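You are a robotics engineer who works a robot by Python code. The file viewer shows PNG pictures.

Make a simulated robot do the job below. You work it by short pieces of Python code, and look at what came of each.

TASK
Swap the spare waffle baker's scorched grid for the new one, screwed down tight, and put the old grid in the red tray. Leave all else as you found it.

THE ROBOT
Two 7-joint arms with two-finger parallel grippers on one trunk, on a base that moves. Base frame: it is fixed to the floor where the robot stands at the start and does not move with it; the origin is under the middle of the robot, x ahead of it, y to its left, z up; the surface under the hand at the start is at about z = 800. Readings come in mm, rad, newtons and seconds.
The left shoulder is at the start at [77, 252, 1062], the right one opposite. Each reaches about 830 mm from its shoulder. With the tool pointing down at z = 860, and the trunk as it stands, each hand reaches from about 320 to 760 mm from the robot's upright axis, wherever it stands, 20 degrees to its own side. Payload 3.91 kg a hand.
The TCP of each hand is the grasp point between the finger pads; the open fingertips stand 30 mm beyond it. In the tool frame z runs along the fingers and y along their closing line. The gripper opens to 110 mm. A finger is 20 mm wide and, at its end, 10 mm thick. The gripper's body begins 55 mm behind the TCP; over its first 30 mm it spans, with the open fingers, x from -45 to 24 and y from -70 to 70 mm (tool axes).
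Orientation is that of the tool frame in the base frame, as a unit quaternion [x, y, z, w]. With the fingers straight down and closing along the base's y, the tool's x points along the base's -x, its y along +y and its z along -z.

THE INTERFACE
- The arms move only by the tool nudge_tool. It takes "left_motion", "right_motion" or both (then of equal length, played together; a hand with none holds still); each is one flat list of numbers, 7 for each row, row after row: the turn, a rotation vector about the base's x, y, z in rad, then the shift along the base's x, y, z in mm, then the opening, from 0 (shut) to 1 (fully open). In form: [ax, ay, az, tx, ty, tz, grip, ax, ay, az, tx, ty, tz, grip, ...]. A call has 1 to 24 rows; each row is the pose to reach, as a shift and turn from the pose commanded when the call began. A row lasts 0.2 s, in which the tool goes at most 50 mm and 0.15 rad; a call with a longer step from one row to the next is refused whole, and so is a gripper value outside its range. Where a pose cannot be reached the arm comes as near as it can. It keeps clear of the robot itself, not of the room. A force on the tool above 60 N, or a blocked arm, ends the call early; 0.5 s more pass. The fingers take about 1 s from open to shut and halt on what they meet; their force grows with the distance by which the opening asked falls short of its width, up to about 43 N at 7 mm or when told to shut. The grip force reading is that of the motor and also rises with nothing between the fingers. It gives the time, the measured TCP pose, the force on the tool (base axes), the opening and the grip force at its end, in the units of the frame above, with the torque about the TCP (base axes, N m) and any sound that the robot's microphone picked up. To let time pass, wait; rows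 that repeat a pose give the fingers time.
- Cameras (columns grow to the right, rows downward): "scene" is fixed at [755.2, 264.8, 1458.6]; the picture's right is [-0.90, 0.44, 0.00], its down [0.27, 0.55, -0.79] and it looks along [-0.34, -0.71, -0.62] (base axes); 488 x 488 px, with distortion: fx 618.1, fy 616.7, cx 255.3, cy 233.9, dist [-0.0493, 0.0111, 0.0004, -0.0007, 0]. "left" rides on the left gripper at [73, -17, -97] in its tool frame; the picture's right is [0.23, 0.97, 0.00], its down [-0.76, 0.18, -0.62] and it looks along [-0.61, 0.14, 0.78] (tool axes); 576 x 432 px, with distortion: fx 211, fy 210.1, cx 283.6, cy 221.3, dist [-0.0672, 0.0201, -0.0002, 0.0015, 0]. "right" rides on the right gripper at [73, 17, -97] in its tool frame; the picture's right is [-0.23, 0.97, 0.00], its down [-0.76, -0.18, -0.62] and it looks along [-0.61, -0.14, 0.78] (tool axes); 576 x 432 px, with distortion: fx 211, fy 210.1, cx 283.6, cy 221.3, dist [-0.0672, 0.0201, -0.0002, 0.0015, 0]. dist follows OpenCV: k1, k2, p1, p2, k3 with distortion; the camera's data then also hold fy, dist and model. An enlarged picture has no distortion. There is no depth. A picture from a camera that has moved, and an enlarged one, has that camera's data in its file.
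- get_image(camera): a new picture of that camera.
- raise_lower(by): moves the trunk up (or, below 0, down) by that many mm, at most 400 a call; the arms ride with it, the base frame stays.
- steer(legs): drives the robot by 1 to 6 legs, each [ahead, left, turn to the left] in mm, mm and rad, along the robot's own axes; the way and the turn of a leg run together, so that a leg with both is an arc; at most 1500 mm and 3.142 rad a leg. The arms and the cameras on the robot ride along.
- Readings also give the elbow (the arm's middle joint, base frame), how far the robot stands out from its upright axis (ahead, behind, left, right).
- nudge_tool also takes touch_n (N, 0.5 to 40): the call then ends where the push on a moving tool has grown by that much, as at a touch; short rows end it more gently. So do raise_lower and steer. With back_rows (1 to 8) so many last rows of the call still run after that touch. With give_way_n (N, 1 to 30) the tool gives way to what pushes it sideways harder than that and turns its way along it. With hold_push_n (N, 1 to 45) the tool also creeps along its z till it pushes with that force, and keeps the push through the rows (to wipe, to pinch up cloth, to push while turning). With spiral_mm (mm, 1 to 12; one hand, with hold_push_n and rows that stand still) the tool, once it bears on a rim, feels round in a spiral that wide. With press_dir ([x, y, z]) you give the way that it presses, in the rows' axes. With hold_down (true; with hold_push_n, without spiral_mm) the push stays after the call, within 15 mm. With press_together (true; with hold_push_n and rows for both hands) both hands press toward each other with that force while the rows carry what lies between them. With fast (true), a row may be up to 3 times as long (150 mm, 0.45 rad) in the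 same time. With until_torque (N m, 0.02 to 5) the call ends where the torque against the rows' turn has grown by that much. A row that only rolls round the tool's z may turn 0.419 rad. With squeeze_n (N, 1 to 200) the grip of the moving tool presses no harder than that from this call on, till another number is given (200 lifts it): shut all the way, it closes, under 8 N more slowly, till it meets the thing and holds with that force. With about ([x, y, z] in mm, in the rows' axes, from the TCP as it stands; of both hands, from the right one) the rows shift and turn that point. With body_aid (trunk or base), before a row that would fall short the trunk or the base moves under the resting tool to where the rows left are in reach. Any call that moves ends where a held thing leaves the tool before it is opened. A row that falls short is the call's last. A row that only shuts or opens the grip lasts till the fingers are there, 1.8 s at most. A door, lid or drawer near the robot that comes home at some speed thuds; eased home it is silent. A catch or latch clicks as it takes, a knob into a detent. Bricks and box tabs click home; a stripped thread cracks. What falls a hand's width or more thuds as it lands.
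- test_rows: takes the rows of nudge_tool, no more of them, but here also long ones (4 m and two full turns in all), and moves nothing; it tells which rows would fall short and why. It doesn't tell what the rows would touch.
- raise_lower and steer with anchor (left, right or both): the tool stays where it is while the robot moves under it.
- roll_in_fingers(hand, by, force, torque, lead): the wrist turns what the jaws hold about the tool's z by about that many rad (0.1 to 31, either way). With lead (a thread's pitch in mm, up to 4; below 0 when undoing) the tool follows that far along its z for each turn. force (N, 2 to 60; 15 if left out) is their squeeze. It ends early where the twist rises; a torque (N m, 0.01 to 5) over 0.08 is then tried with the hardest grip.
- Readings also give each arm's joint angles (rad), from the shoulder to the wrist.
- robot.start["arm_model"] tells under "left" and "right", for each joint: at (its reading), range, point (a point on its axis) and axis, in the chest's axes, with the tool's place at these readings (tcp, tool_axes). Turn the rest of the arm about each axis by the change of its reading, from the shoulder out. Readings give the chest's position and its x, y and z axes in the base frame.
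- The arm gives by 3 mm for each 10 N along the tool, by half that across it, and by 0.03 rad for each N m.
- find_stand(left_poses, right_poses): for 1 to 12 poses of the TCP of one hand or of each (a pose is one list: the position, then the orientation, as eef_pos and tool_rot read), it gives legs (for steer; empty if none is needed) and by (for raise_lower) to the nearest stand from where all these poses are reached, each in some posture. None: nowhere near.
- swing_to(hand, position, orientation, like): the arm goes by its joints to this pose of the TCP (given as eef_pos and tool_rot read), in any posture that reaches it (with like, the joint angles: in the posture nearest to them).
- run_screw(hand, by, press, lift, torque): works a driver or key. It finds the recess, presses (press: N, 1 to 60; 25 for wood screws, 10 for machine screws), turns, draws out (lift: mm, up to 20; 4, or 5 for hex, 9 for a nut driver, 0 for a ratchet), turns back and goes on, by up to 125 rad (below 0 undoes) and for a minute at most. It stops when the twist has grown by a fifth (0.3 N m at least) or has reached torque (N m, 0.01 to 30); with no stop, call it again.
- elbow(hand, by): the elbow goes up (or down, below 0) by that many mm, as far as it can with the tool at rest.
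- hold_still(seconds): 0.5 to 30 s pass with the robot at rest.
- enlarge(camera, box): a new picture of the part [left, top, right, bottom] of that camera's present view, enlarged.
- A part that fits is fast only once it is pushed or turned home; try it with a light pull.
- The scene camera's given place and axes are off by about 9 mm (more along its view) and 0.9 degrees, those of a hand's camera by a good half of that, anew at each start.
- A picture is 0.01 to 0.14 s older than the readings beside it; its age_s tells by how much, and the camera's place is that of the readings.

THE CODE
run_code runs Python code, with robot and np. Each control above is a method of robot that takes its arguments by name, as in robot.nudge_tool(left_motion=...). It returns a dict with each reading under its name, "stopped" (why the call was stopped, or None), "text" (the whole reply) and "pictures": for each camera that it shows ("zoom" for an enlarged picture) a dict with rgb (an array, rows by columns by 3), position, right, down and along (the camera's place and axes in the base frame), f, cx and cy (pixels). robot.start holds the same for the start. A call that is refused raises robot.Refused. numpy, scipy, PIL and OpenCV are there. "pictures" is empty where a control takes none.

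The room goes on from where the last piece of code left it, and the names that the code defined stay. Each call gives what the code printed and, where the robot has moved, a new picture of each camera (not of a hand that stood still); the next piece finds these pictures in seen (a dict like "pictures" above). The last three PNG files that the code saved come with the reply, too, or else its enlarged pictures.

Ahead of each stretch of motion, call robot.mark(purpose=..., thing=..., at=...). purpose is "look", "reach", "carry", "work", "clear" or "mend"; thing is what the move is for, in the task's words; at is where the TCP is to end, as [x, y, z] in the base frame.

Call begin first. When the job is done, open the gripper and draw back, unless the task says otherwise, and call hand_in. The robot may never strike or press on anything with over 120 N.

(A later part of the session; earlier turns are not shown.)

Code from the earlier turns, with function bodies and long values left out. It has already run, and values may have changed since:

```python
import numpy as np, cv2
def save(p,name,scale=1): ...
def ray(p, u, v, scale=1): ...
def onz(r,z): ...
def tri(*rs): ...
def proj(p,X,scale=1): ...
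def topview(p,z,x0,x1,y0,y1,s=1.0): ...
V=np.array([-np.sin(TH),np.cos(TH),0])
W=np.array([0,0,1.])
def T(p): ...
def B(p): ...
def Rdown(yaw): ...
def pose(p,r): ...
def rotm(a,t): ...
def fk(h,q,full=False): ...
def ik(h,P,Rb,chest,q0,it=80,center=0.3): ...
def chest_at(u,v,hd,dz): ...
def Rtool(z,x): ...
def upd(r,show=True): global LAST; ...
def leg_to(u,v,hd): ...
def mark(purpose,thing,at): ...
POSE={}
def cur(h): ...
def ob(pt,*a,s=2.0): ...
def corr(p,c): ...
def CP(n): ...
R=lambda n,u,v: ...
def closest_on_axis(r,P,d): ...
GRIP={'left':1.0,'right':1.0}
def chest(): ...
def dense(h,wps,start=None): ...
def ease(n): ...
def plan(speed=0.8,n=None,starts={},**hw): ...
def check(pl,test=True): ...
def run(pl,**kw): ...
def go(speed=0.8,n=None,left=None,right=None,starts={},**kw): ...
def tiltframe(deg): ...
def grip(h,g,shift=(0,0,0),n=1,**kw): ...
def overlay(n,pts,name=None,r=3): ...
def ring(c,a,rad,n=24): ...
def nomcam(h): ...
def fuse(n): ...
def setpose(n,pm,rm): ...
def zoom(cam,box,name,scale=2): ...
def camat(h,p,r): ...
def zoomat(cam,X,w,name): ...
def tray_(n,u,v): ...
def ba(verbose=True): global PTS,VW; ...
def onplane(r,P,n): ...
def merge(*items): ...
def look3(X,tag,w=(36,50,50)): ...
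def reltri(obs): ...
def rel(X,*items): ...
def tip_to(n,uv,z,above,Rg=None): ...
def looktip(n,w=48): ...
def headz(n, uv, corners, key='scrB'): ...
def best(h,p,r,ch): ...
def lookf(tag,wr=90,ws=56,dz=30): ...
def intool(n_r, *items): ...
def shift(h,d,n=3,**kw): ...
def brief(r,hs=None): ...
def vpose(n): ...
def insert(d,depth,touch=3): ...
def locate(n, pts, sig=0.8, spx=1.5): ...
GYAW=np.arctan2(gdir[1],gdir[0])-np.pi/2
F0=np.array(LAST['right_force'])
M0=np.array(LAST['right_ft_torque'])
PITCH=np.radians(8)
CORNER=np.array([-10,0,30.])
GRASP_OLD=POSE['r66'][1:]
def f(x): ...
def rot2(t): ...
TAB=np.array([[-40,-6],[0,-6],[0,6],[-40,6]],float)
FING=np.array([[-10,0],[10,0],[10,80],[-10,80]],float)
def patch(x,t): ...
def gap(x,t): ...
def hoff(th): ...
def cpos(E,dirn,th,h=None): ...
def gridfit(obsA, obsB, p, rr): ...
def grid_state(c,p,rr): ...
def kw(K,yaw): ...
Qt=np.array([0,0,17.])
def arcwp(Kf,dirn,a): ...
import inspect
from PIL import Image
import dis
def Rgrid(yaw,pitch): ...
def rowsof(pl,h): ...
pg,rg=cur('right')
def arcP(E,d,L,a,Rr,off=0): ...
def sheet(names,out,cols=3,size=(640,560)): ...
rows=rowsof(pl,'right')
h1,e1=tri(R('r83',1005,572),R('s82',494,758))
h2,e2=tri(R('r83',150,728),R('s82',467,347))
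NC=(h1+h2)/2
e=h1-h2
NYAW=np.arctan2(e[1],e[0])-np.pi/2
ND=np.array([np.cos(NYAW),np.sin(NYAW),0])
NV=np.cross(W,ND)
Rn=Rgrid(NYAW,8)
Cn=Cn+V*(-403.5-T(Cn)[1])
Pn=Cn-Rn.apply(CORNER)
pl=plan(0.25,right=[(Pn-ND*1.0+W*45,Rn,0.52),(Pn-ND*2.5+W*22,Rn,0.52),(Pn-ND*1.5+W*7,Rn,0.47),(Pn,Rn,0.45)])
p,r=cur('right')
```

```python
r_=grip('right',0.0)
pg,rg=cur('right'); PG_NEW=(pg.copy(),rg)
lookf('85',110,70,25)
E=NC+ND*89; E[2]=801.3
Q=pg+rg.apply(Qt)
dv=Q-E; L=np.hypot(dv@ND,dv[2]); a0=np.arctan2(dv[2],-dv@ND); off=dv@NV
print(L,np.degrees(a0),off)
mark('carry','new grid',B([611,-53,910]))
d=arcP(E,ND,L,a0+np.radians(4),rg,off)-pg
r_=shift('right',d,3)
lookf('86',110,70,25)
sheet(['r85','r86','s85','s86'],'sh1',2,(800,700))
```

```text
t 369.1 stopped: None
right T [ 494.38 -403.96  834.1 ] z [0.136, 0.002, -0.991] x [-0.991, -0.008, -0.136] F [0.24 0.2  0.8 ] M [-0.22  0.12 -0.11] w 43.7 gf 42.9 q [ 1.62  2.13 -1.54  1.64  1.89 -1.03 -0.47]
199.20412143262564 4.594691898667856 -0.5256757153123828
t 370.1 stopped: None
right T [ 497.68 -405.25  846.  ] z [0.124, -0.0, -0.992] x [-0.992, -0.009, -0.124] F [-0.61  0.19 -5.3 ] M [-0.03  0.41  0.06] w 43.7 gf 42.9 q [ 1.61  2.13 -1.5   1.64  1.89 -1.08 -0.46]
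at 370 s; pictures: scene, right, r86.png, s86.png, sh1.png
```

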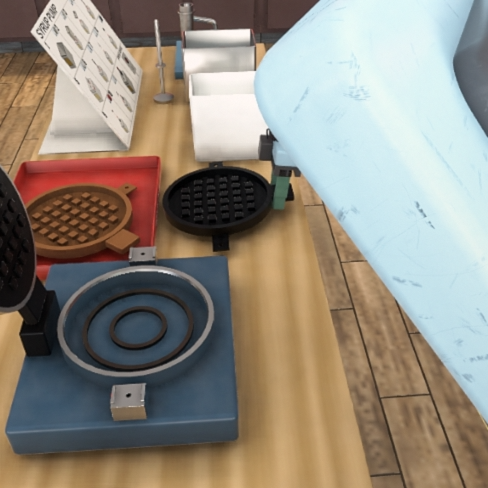

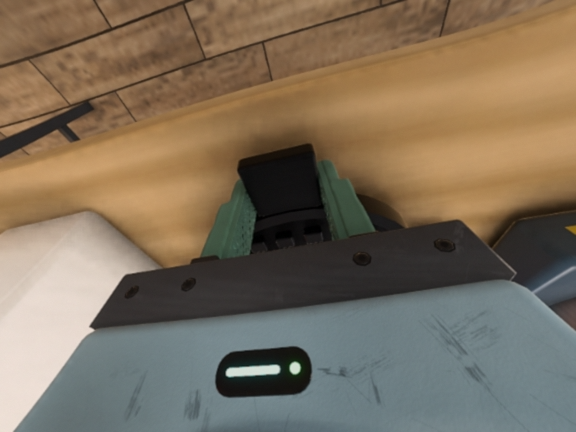

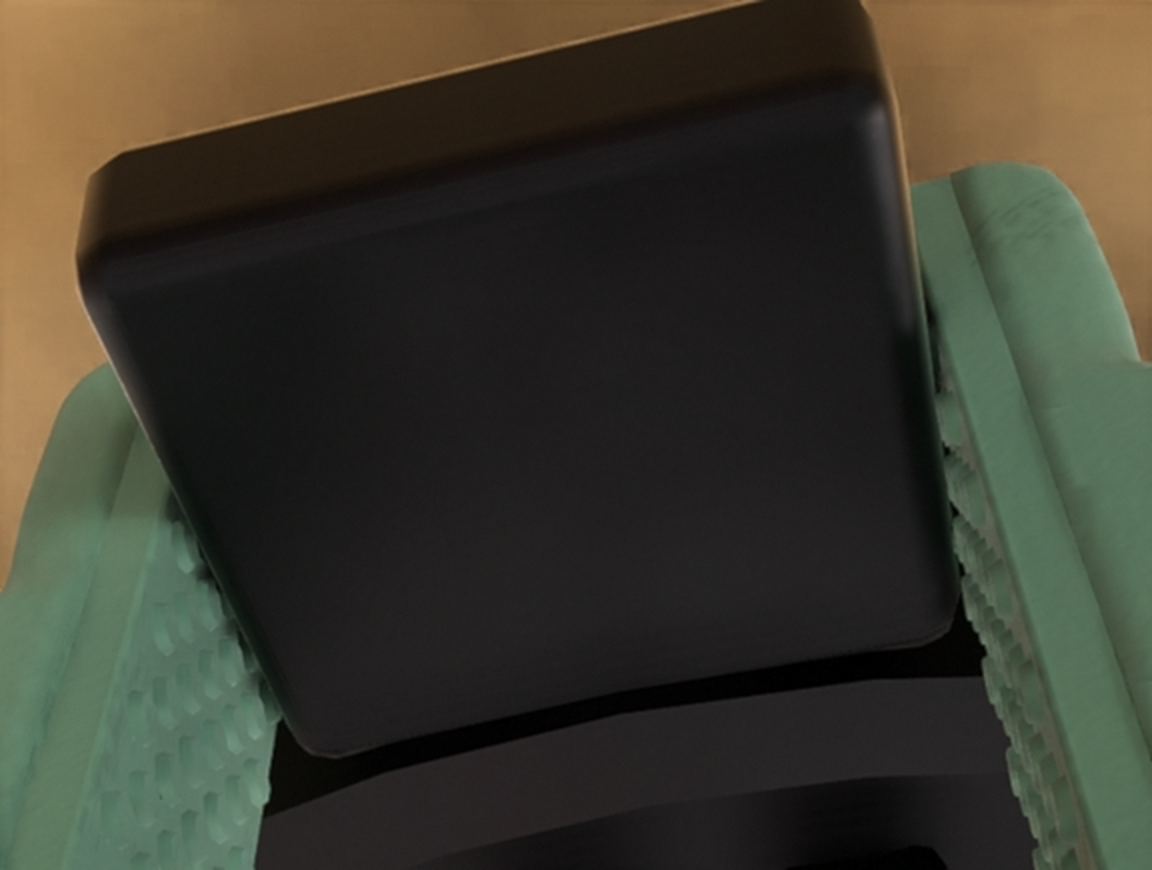

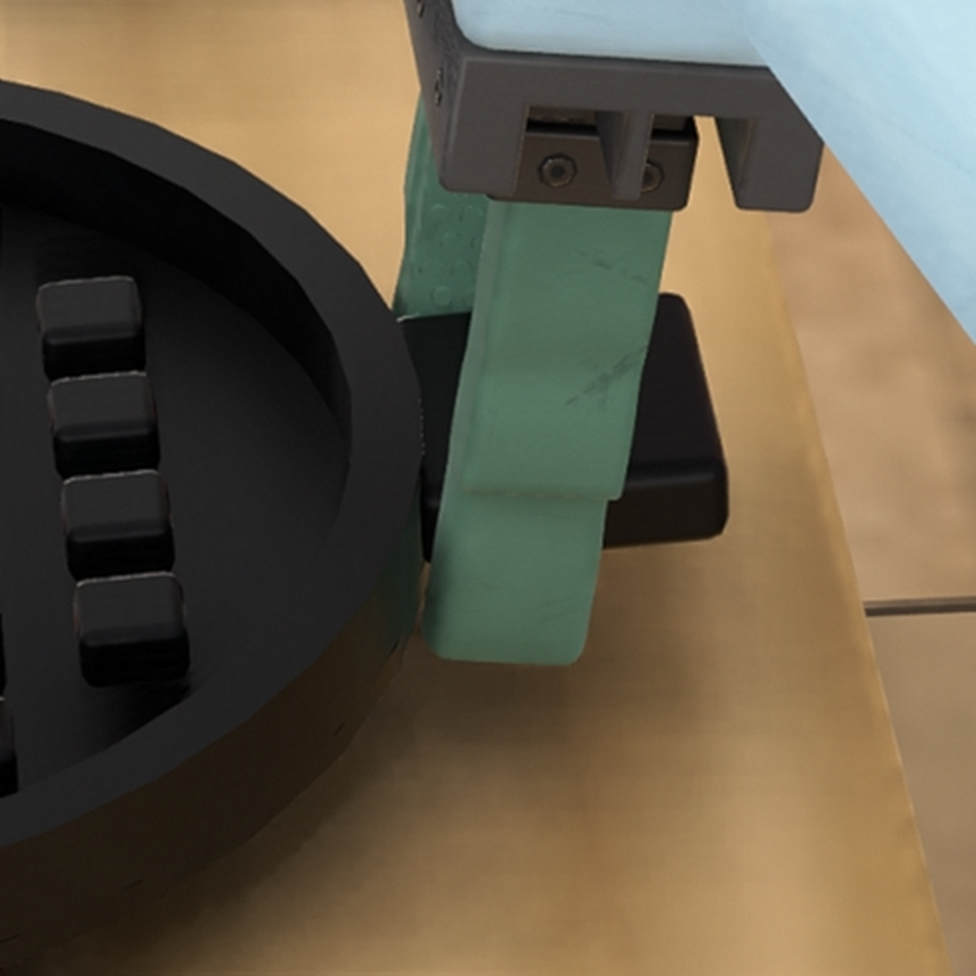

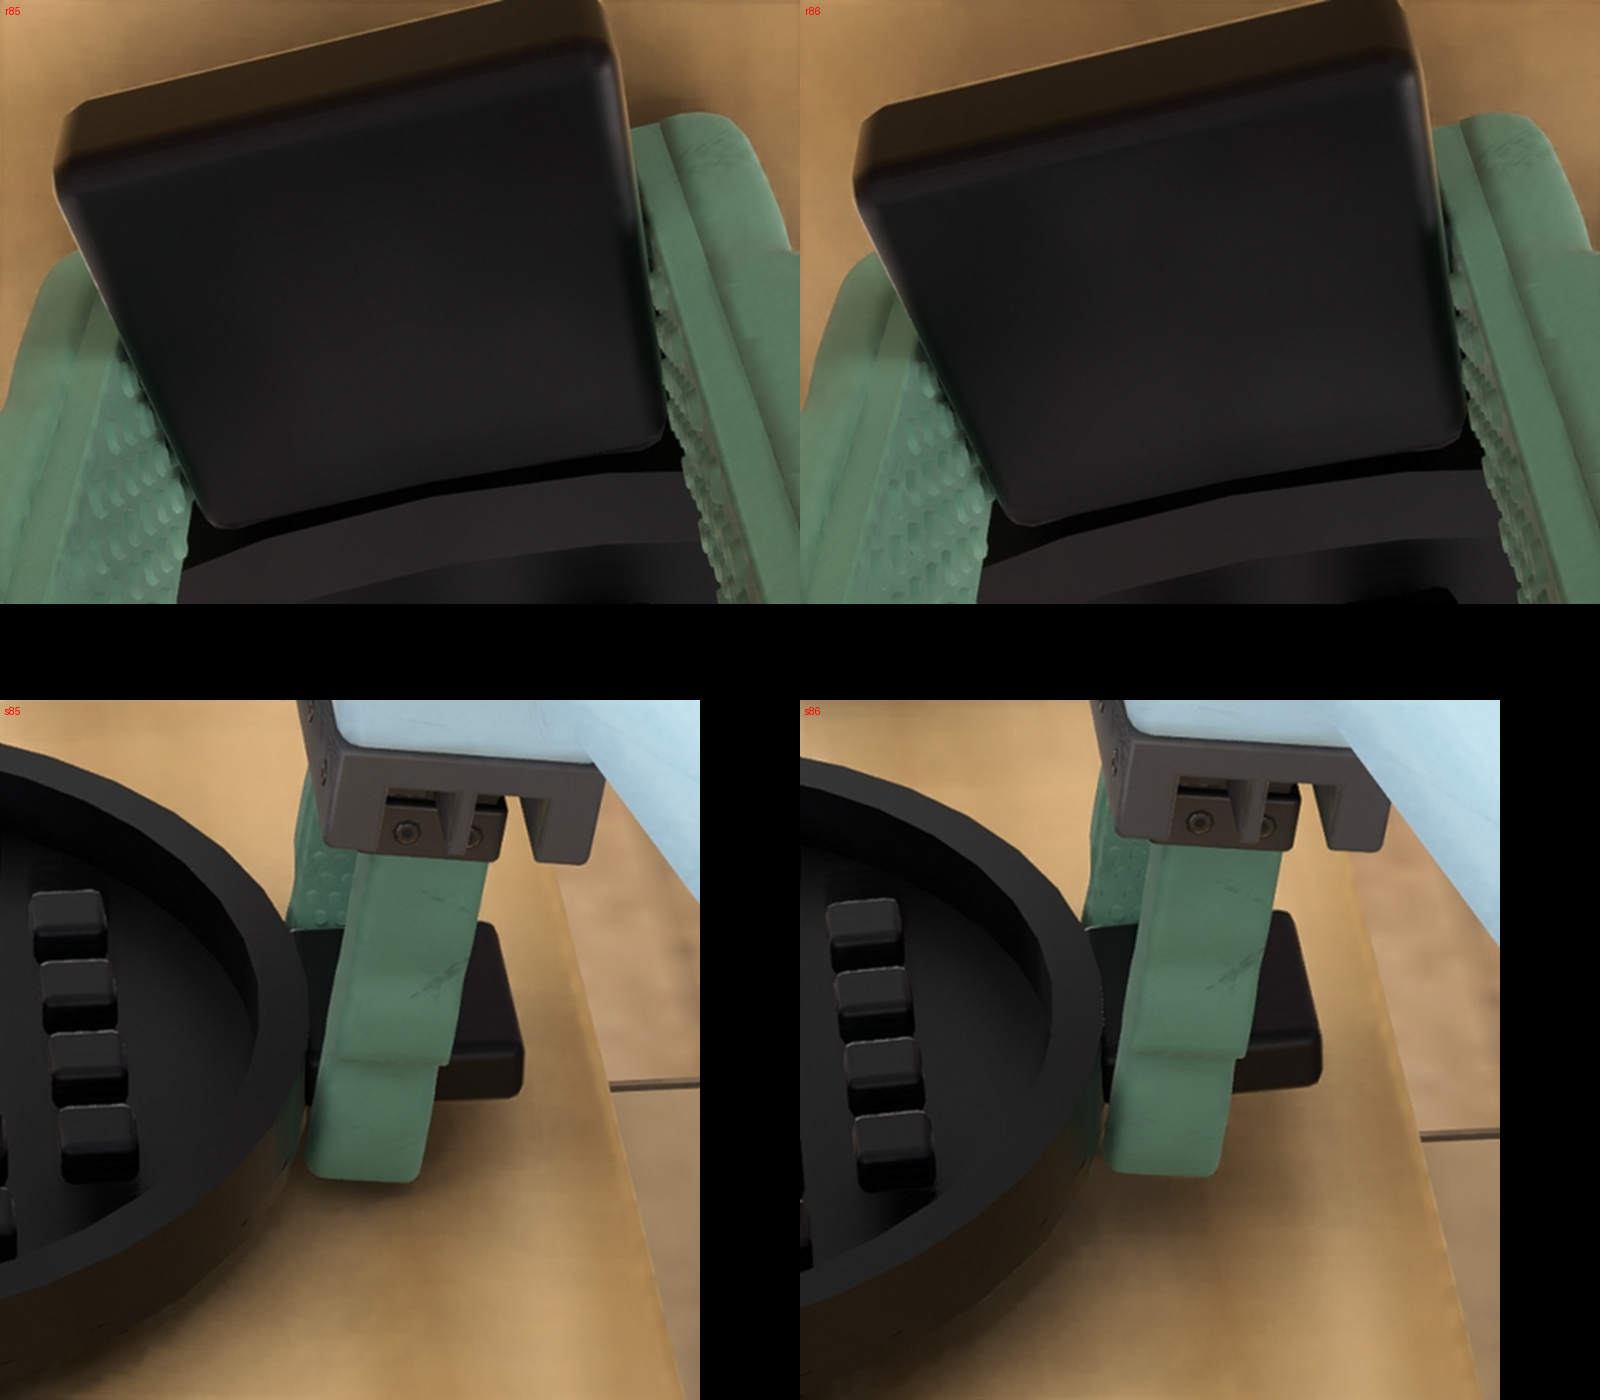

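```python
def arc_rows(h,pts,p0,g=0.0):
    return [float(x) for P_ in pts for x in [0,0,0,*(P_-p0),g]]
def do_arc(E,d,L,a_from,a_to,n,Rr,off=0,extra=[],**kw):
    p0=arcP(E,d,L,a_from,Rr,off)
    s=np.linspace(0,1,n+1)[1:]; s=0.6*s+0.4*(3*s**2-2*s**3)
    pts=[arcP(E,d,L,a_from+(a_to-a_from)*t,Rr,off) for t in s]
    pts=pts+[pts[-1]+x for x in extra]
    r=upd(robot.nudge_tool(right_motion=arc_rows('right',pts,p0),**kw),False); brief(r); return r
r_=do_arc(E,ND,L,a0+np.radians(4),a0+np.radians(16),8,rg,off)
lookf('87',110,70,25)
sheet(['r86','r87','s86','s87'],'sh1',2,(800,700))
```

```text
t 372.7 stopped: None
right T [ 506.83 -405.31  889.7 ] z [0.14, 0.001, -0.99] x [-0.99, -0.012, -0.14] F [ 0.78  0.2  -6.3 ] M [-0.03  0.67  0.  ] w 43.7 gf 42.7 q [ 1.59  2.15 -1.37  1.63  1.92 -1.18 -0.46]
at 373 s; pictures: scene, right, r87.png, s87.png, sh1.png
```

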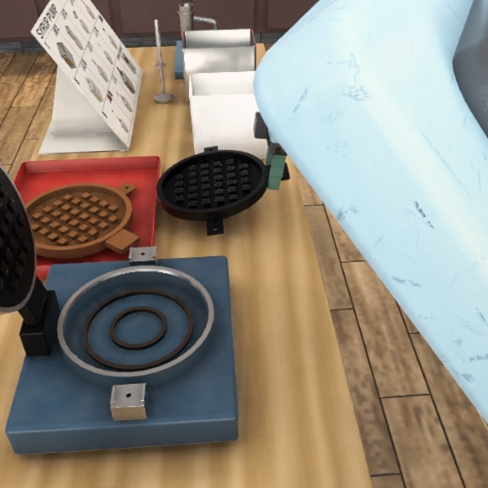

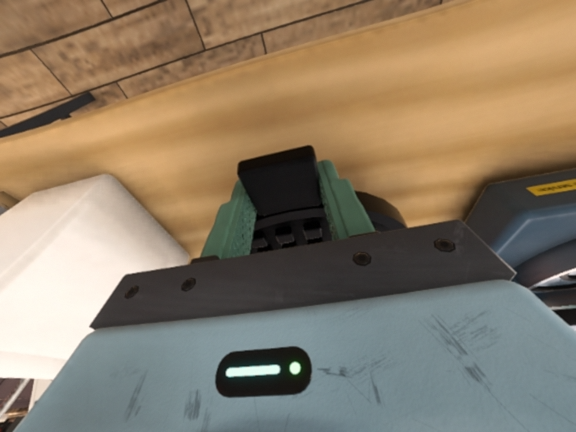

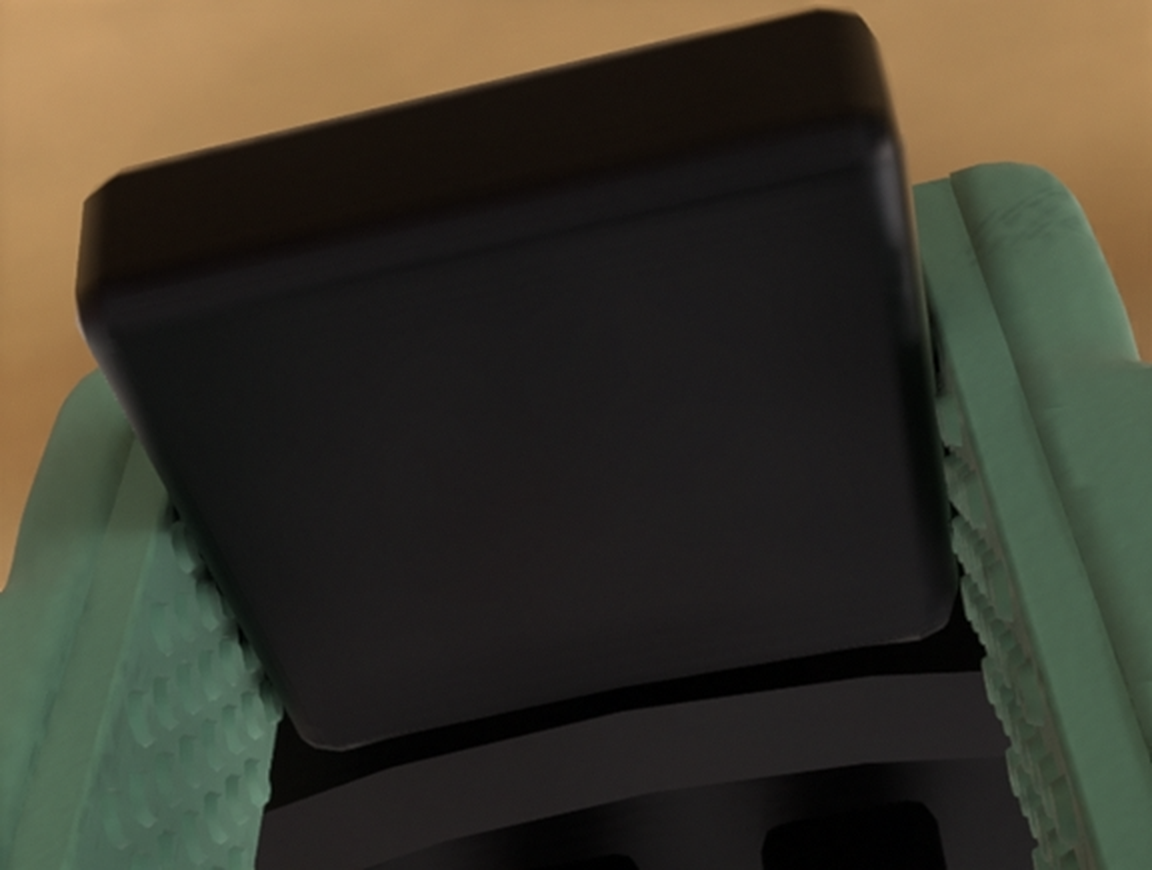

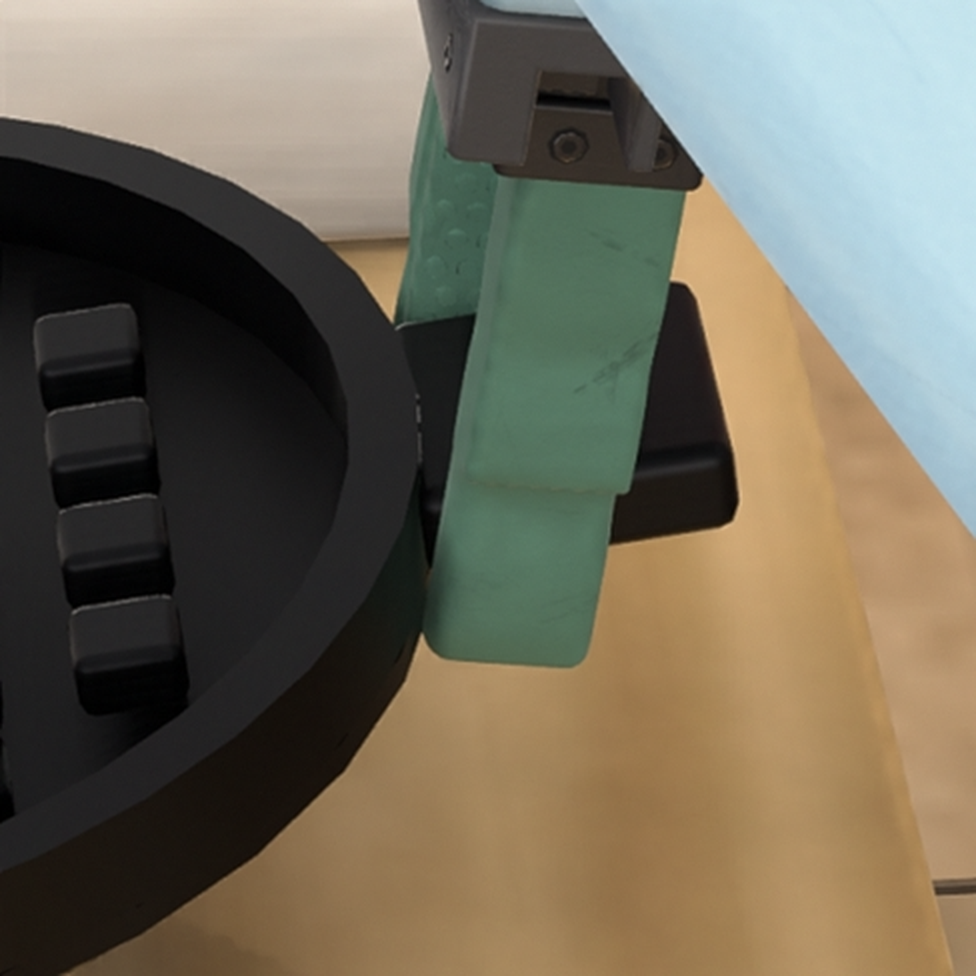

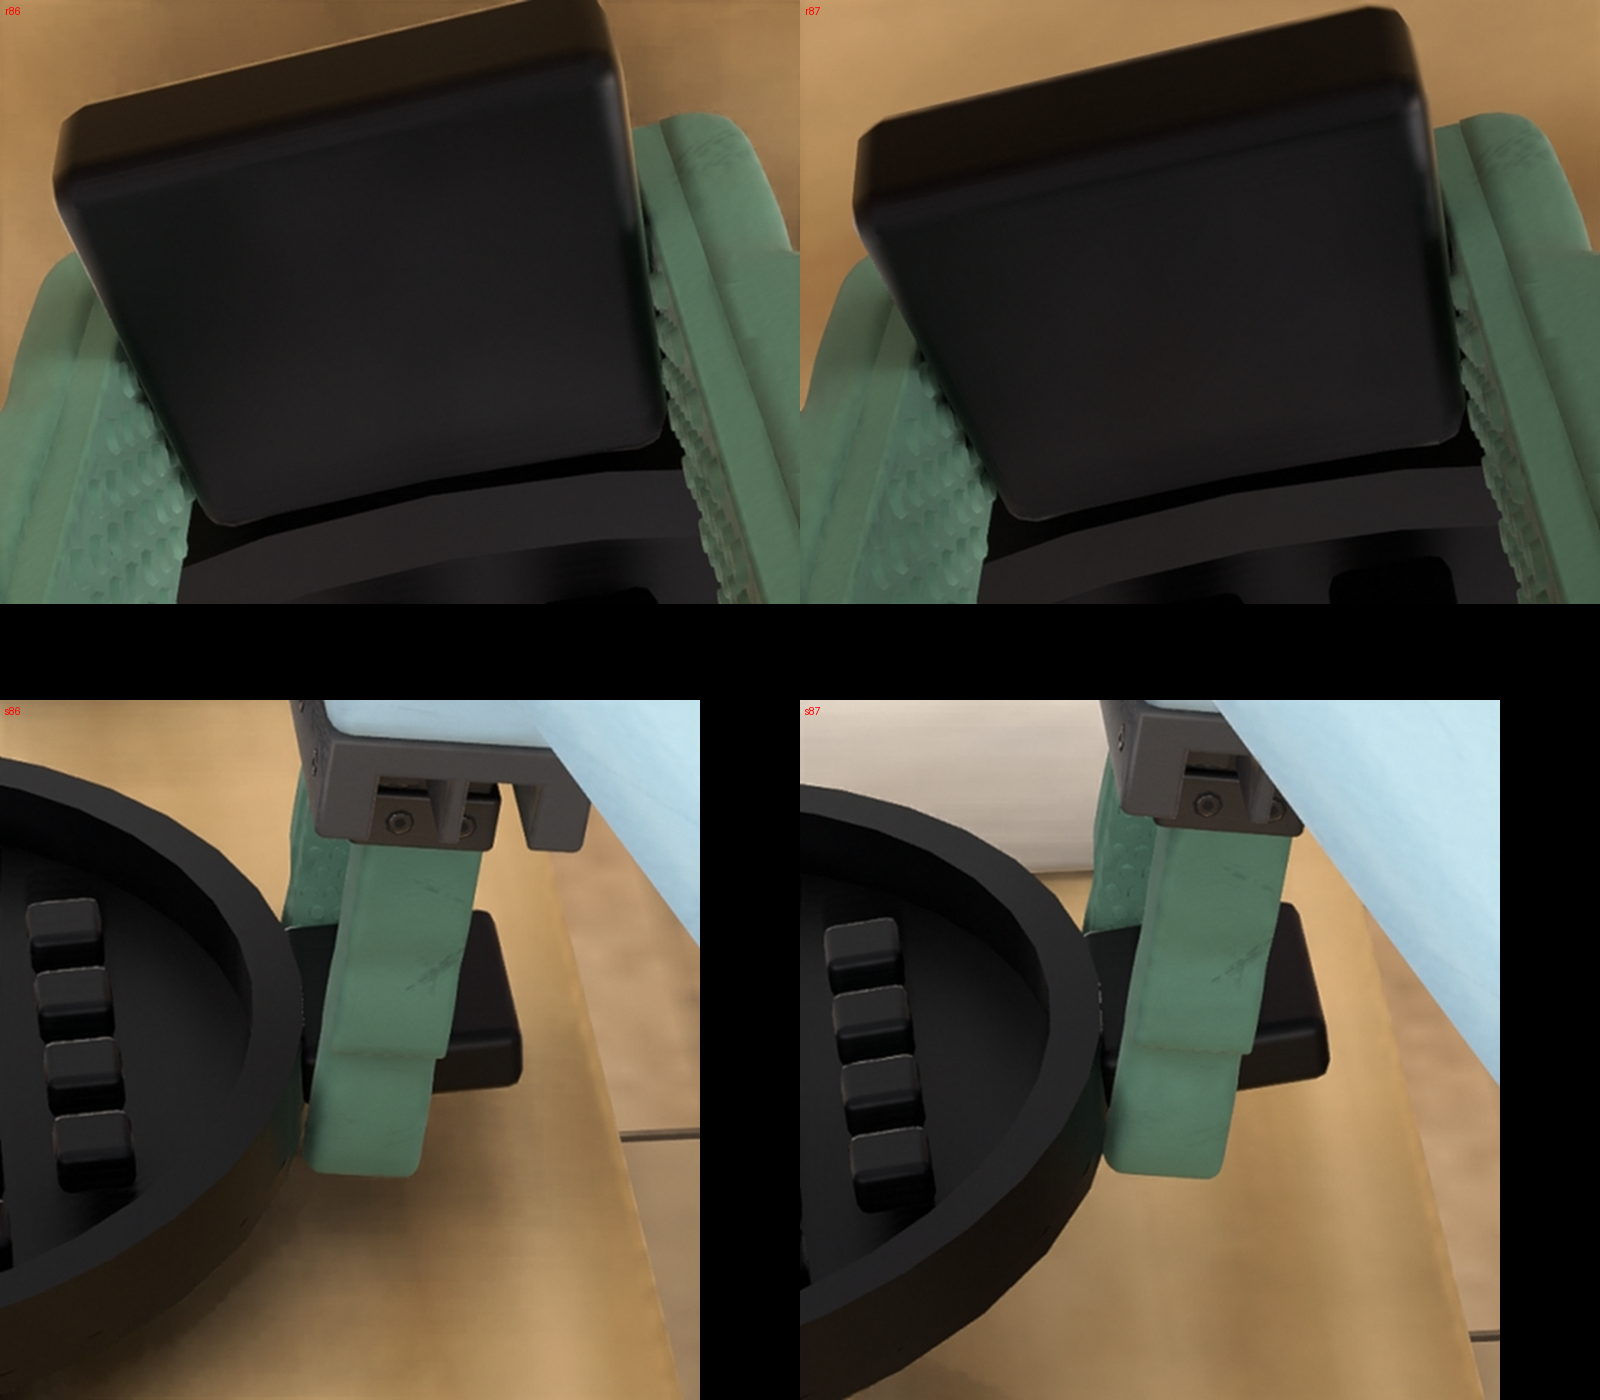

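```python
zoom('scene',[150,115,300,265],'s88')
lookf('88f',110,70,25)
a=np.asarray(Image.open('r87.png').convert('L'),float); b=np.asarray(Image.open('r88f.png').convert('L'),float)
import cv2
print(cv2.phaseCorrelate(a[0:330,60:900].copy(),b[0:330,60:900].copy()))
im=np.asarray(Image.open('s88.png').convert('RGB'),float)
Image.fromarray((255*(im/255)**0.55).astype(np.uint8)).save('s88g.png')
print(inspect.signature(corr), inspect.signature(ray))
```

```text
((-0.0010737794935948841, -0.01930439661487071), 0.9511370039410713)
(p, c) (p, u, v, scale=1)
at 373 s; pictures: r88f.png, s88f.png, s88g.png
```

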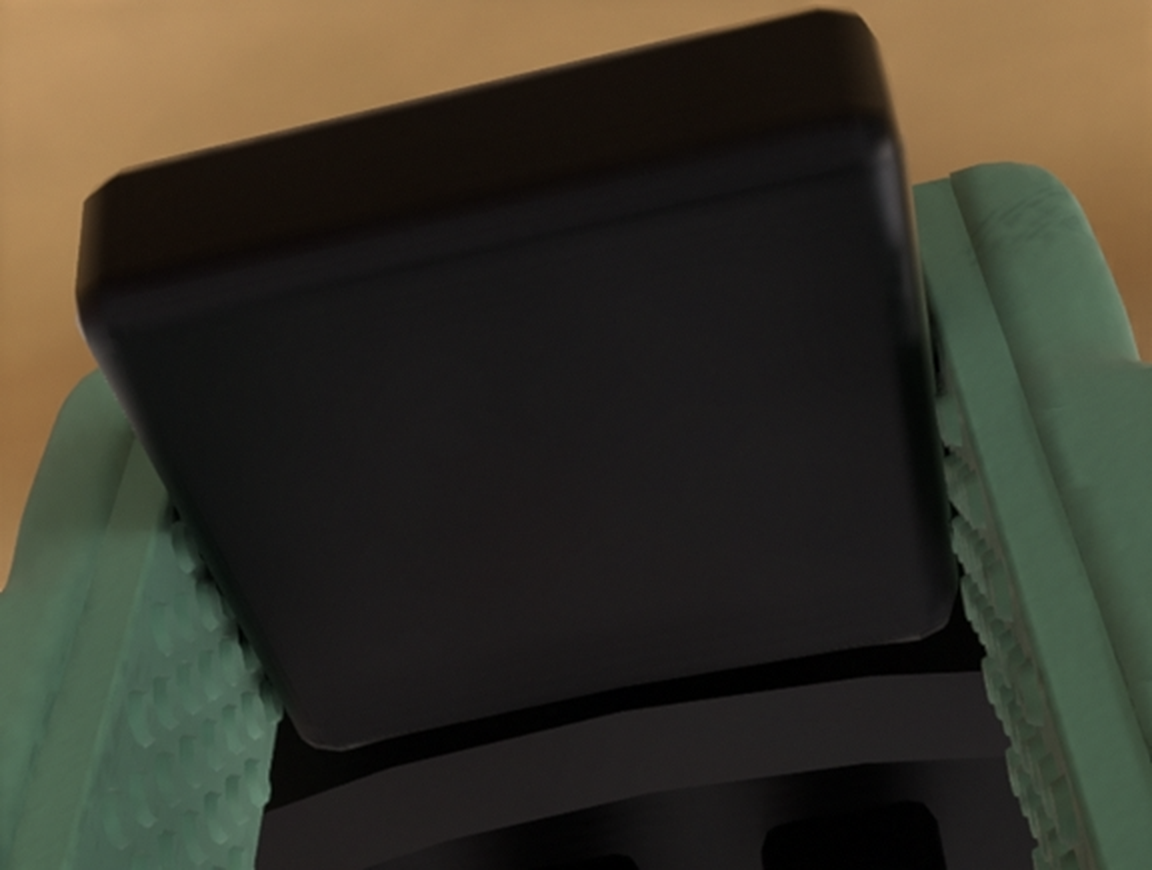

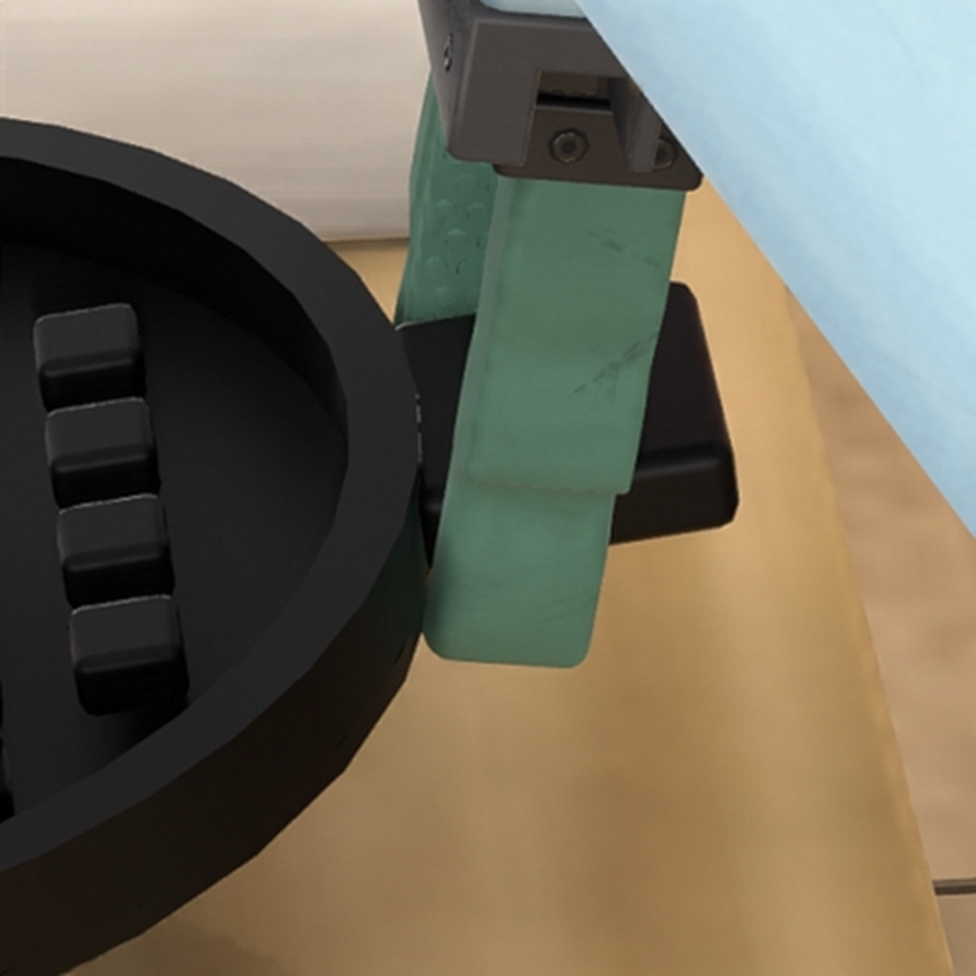

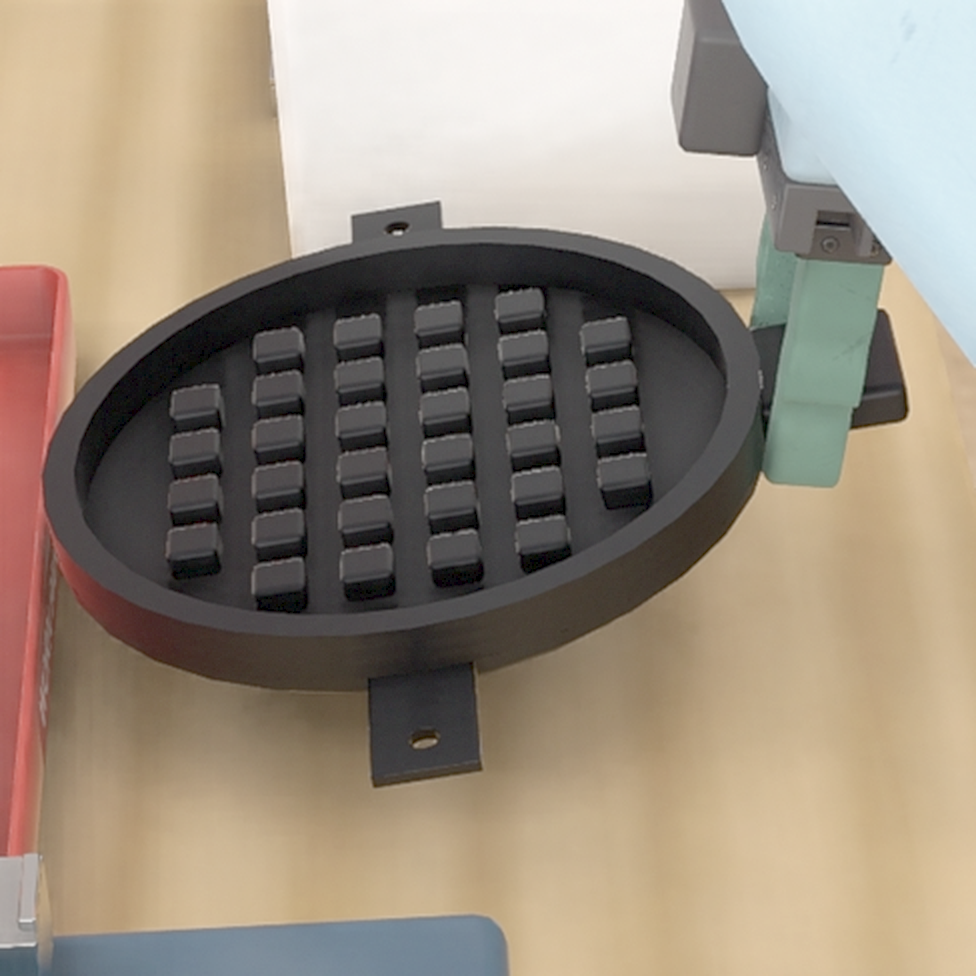

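```python
def hit(rayv,P0,n):
    o,d=rayv; return o+d*((P0-o)@n)/(d@n)
def ears(n,uvA,uvB,p,r):
    y=r.apply([0,1,0])
    A=hit(R(n,*uvA),p+y*128,y); Bq=hit(R(n,*uvB),p-y*128,y)
    return A,Bq
ps=[POSE['r87'][1],POSE['r88f'][1],cur('right')[0]]; p=np.mean(ps,0); r=cur('right')[1]
print([T(x) for x in ps])
A,Bq=ears('s88',(425,738),(397,228),p,r)
print(T(A),T(Bq)); At=r.inv().apply(A-p); Bt=r.inv().apply(Bq-p); print(At,Bt)
Ct=(At+Bt)/2
C0t=rg.inv().apply(NC-(POSE['r85'][1]+POSE['r84'][1]+pg)/3); print('at grip',C0t)
Q2=np.array([-6,0,19.])
print('swivel',np.degrees(np.arctan2((Ct-Q2)[2],-(Ct-Q2)[0])-np.arctan2((C0t-Q2)[2],-(C0t-Q2)[0])), np.linalg.norm(Ct-Q2),np.linalg.norm(C0t-Q2))
y=r.apply([0,1,0])
c1=hit(R('s88',372,778),p+y*141,y);c2=hit(R('s88',481,762),p+y*141,y);print(T(c1),T(c2),np.degrees(np.arctan2((c2-c1)[2],np.linalg.norm((c2-c1)[:2]))))
c1=hit(R('s88',43,485),p,y);c2=hit(R('s88',760,378),p,y);print(T(c1),T(c2),np.degrees(np.arctan2((c2-c1)[2],np.linalg.norm((c2-c1)[:2]))))
```

```text
[array([ 507.13, -404.79,  889.63]), array([ 507.13, -404.79,  889.63]), array([ 506.83, -405.31,  889.7 ])]
[ 614.68 -275.64  852.75] [ 617.82 -531.62  852.98]
[-103.02  128.     51.75] [-102.98 -128.     51.71]
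at grip [-107.2     0.79   36.27]
swivel 8.958660535718144 102.37346749132652 102.66977401466578
[ 628.22 -262.47  850.96] [ 600.96 -262.81  854.16] 6.69626847736422
[ 717.31 -402.37  850.37] [ 519.03 -404.82  874.09] 6.823139875412755
at 373 s; pictures: none, as the robot has not moved
```

```python
GD=np.array([np.cos(GYAW),np.sin(GYAW),0]); GV=np.cross(W,GD)
GCc=(PTS['scrA']+PTS['scrB'])/2; GCc[2]=887.6
Rs=Rgrid(GYAW,8)
Pseat=GCc-Rs.apply([C0t[0],0.4,C0t[2]]); print(T(Pseat))
mark('carry','new grid',Pseat)
pl=plan(0.45,right=[(B([515,-395,938]),None,0.0),(B([548,-325,974]),None,0.0),(B([597,-135,977]),Rs,0.0),(Pseat-GD*2+W*50,Rs,0.0)],starts={'right':(p,r)})
rows=rowsof(pl,'right'); print(len(rows))
acc=np.diff(np.vstack([np.zeros((2,3)),rows[:,3:6],rows[-1:,3:6]]),2,axis=0)/0.04
print(np.abs(acc).max(0))
check(pl)
r_=run(pl)
zoom('scene',[40,190,260,410],'s89'); lookf('89f',110,70,25)
def gam(n,g=0.6):
    im=np.asarray(Image.open(n+'.png').convert('RGB'),float)
    Image.fromarray((255*(im/255)**g).astype(np.uint8)).save(n+'g.png')
gam('s89')
```

```text
[609.53 -53.15 908.6 ]
Traceback (most recent call last):
  File "code95", line 7, in <module>
    pl=plan(0.45,right=[(B([515,-395,938]),None,0.0),(B([548,-325,974]),None,0.0),(B([597,-135,977]),Rs,0.0),(Pseat-GD*2+W*50,Rs,0.0)],starts={'right':(p,r)})
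  File "code16", line 39, in plan
    if N>24: raise ValueError('too long')
             ^^^^^^^^^^^^^^^^^^^^^^^^^^^^
ValueError: too long
at 373 s; pictures: none, as the robot has not moved
```

```python
for sp in (0.48,0.51,0.54,0.57):
    try:
        pl=plan(sp,right=[(B([515,-395,938]),None,0.0),(B([548,-325,974]),None,0.0),(B([597,-135,977]),Rs,0.0),(Pseat-GD*2+W*50,Rs,0.0)],starts={'right':(p,r)}); break
    except ValueError: pass
rows=rowsof(pl,'right'); print(sp,len(rows))
acc=np.diff(np.vstack([np.zeros((2,3)),rows[:,3:6],rows[-1:,3:6]]),2,axis=0)/0.04
print(np.abs(acc).max(0), T(p+rows[-1,3:6]))
assert len(rows)>20
check(pl)
r_=run(pl)
zoom('scene',[40,190,260,410],'s89'); lookf('89f',110,70,25)
def gam(n,g=0.6):
    im=np.asarray(Image.open(n+'.png').convert('RGB'),float)
    Image.fromarray((255*(im/255)**g).astype(np.uint8)).save(n+'g.png')
gam('s89')
```

```text
0.48 23
[107.31 123.08 151.11] [607.53 -53.17 958.6 ]
right 23 rows; margin 0.12 err 0.0 [ 0.8   1.97 -0.12  2.4   1.83 -1.29  0.84] [ 353.46 -256.45 1193.16]
every row is in reach
t 377.9 stopped: None
right T [609.01 -51.32 958.4 ] z [0.136, 0.002, -0.991] x [-0.991, -0.01, -0.136] F [ 0.52  0.31 -5.9 ] M [-0.02  0.63  0.01] w 43.7 gf 42.4 q [ 1.53  1.58 -0.67  2.39  1.69 -1.69  0.91]
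at 378 s; pictures: scene, right, r89f.png, s89f.png, s89g.png
```

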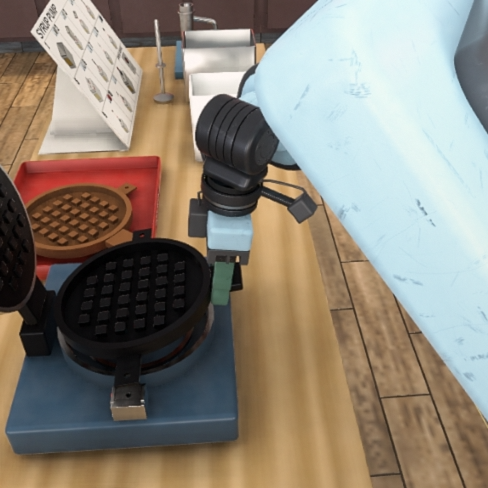

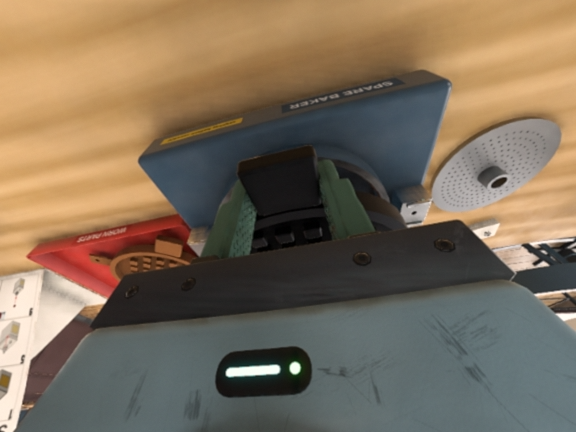

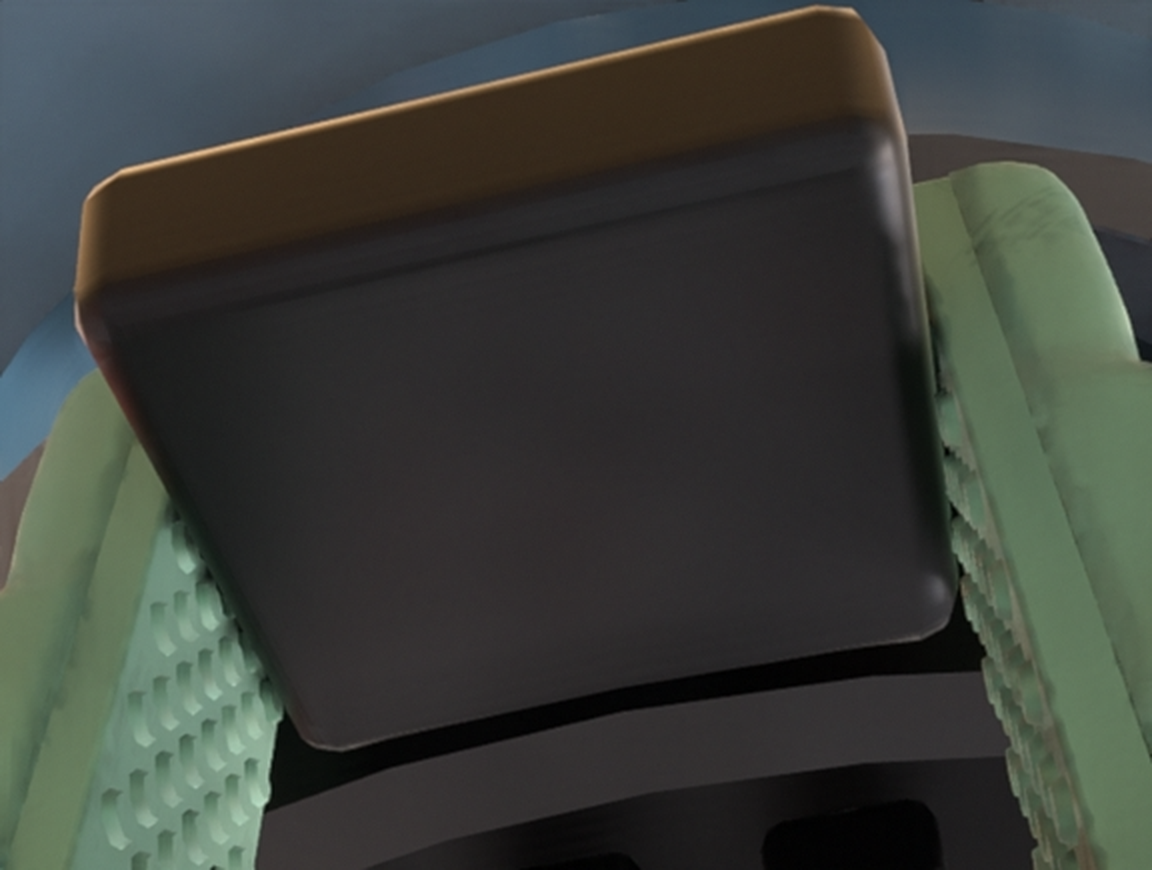

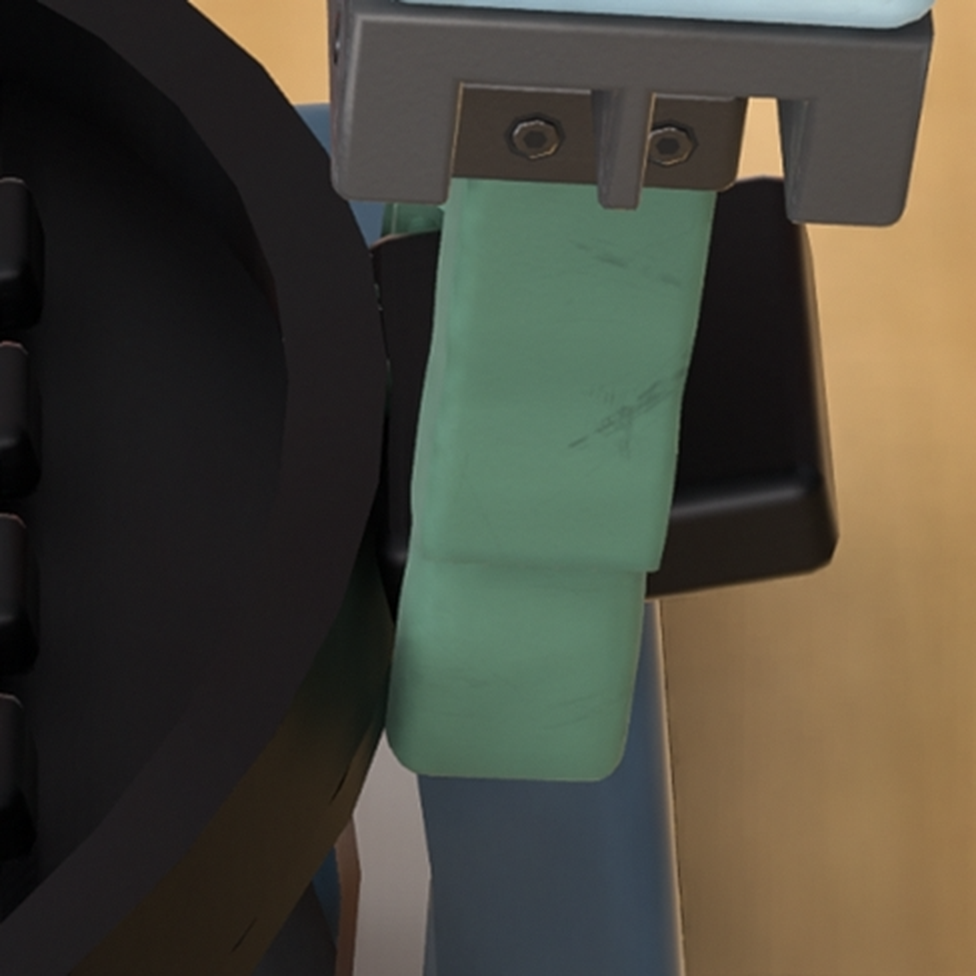

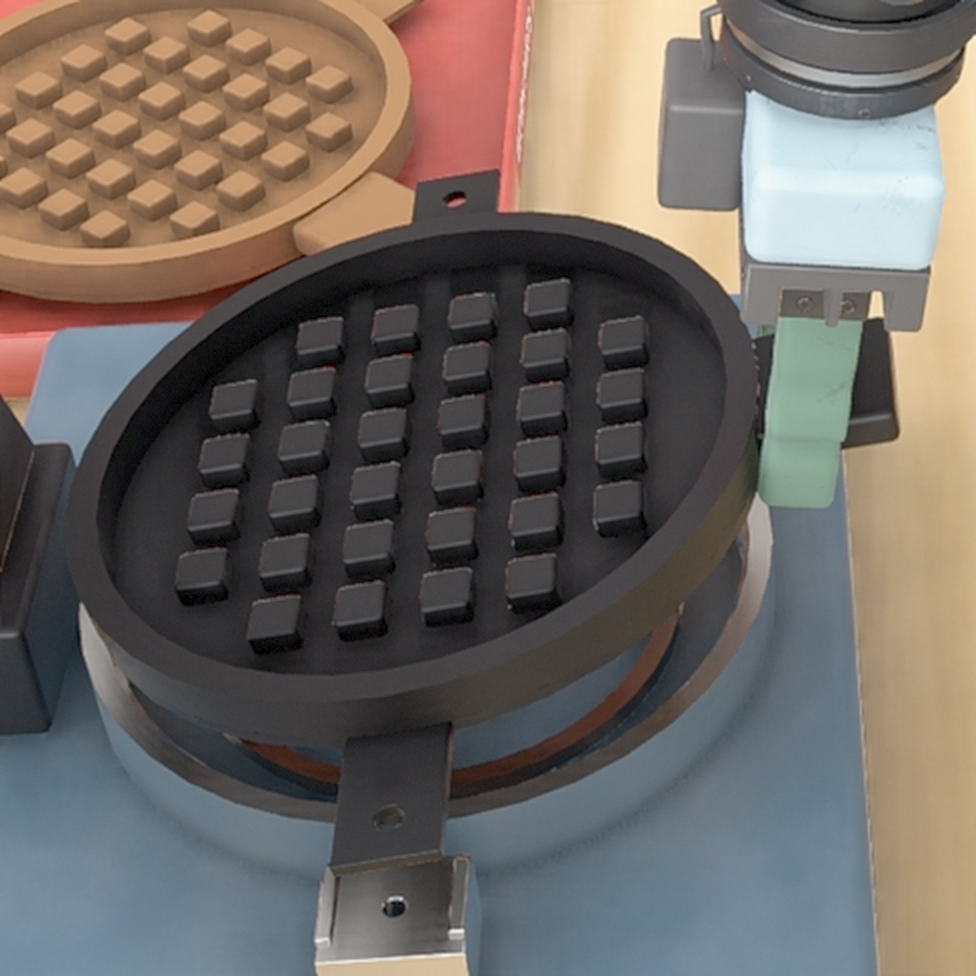

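```python
p=(POSE['r89f'][1]+cur('right')[0])/2; r=cur('right')[1]; print(T(POSE['r89f'][1]))
A,Bq=ears('s89',(388,817),(455,198),p,r); print(T(A),T(Bq), r.inv().apply(A-p), r.inv().apply(Bq-p))
print('post',T(onz(R('s89',394,906),884.1)))
print('ref',T(onz(R('s54b',393,764),887.6)),T(onz(R('s54b',458,141),887.6)))
zoomat('scene',A-W*15,50,'s89A'); zoomat('scene',Bq,36,'s89B'); gam('s89A'); gam('s89B')
sheet(['sPA','sPB','s39','s54b'],'sh1',2,(976,976))
```

```text
[608.91 -51.46 957.37]
[716.72  77.78 922.1 ] [ 718.89 -178.21  920.76] [-103.24  128.     50.35] [-102.53 -128.     51.46]
post [720.28  75.39 884.1 ]
ref [720.25  75.63 887.6 ] [ 721.99 -179.99  887.6 ]
at 378 s; pictures: s89Ag.png, s89Bg.png, sh1.png
```

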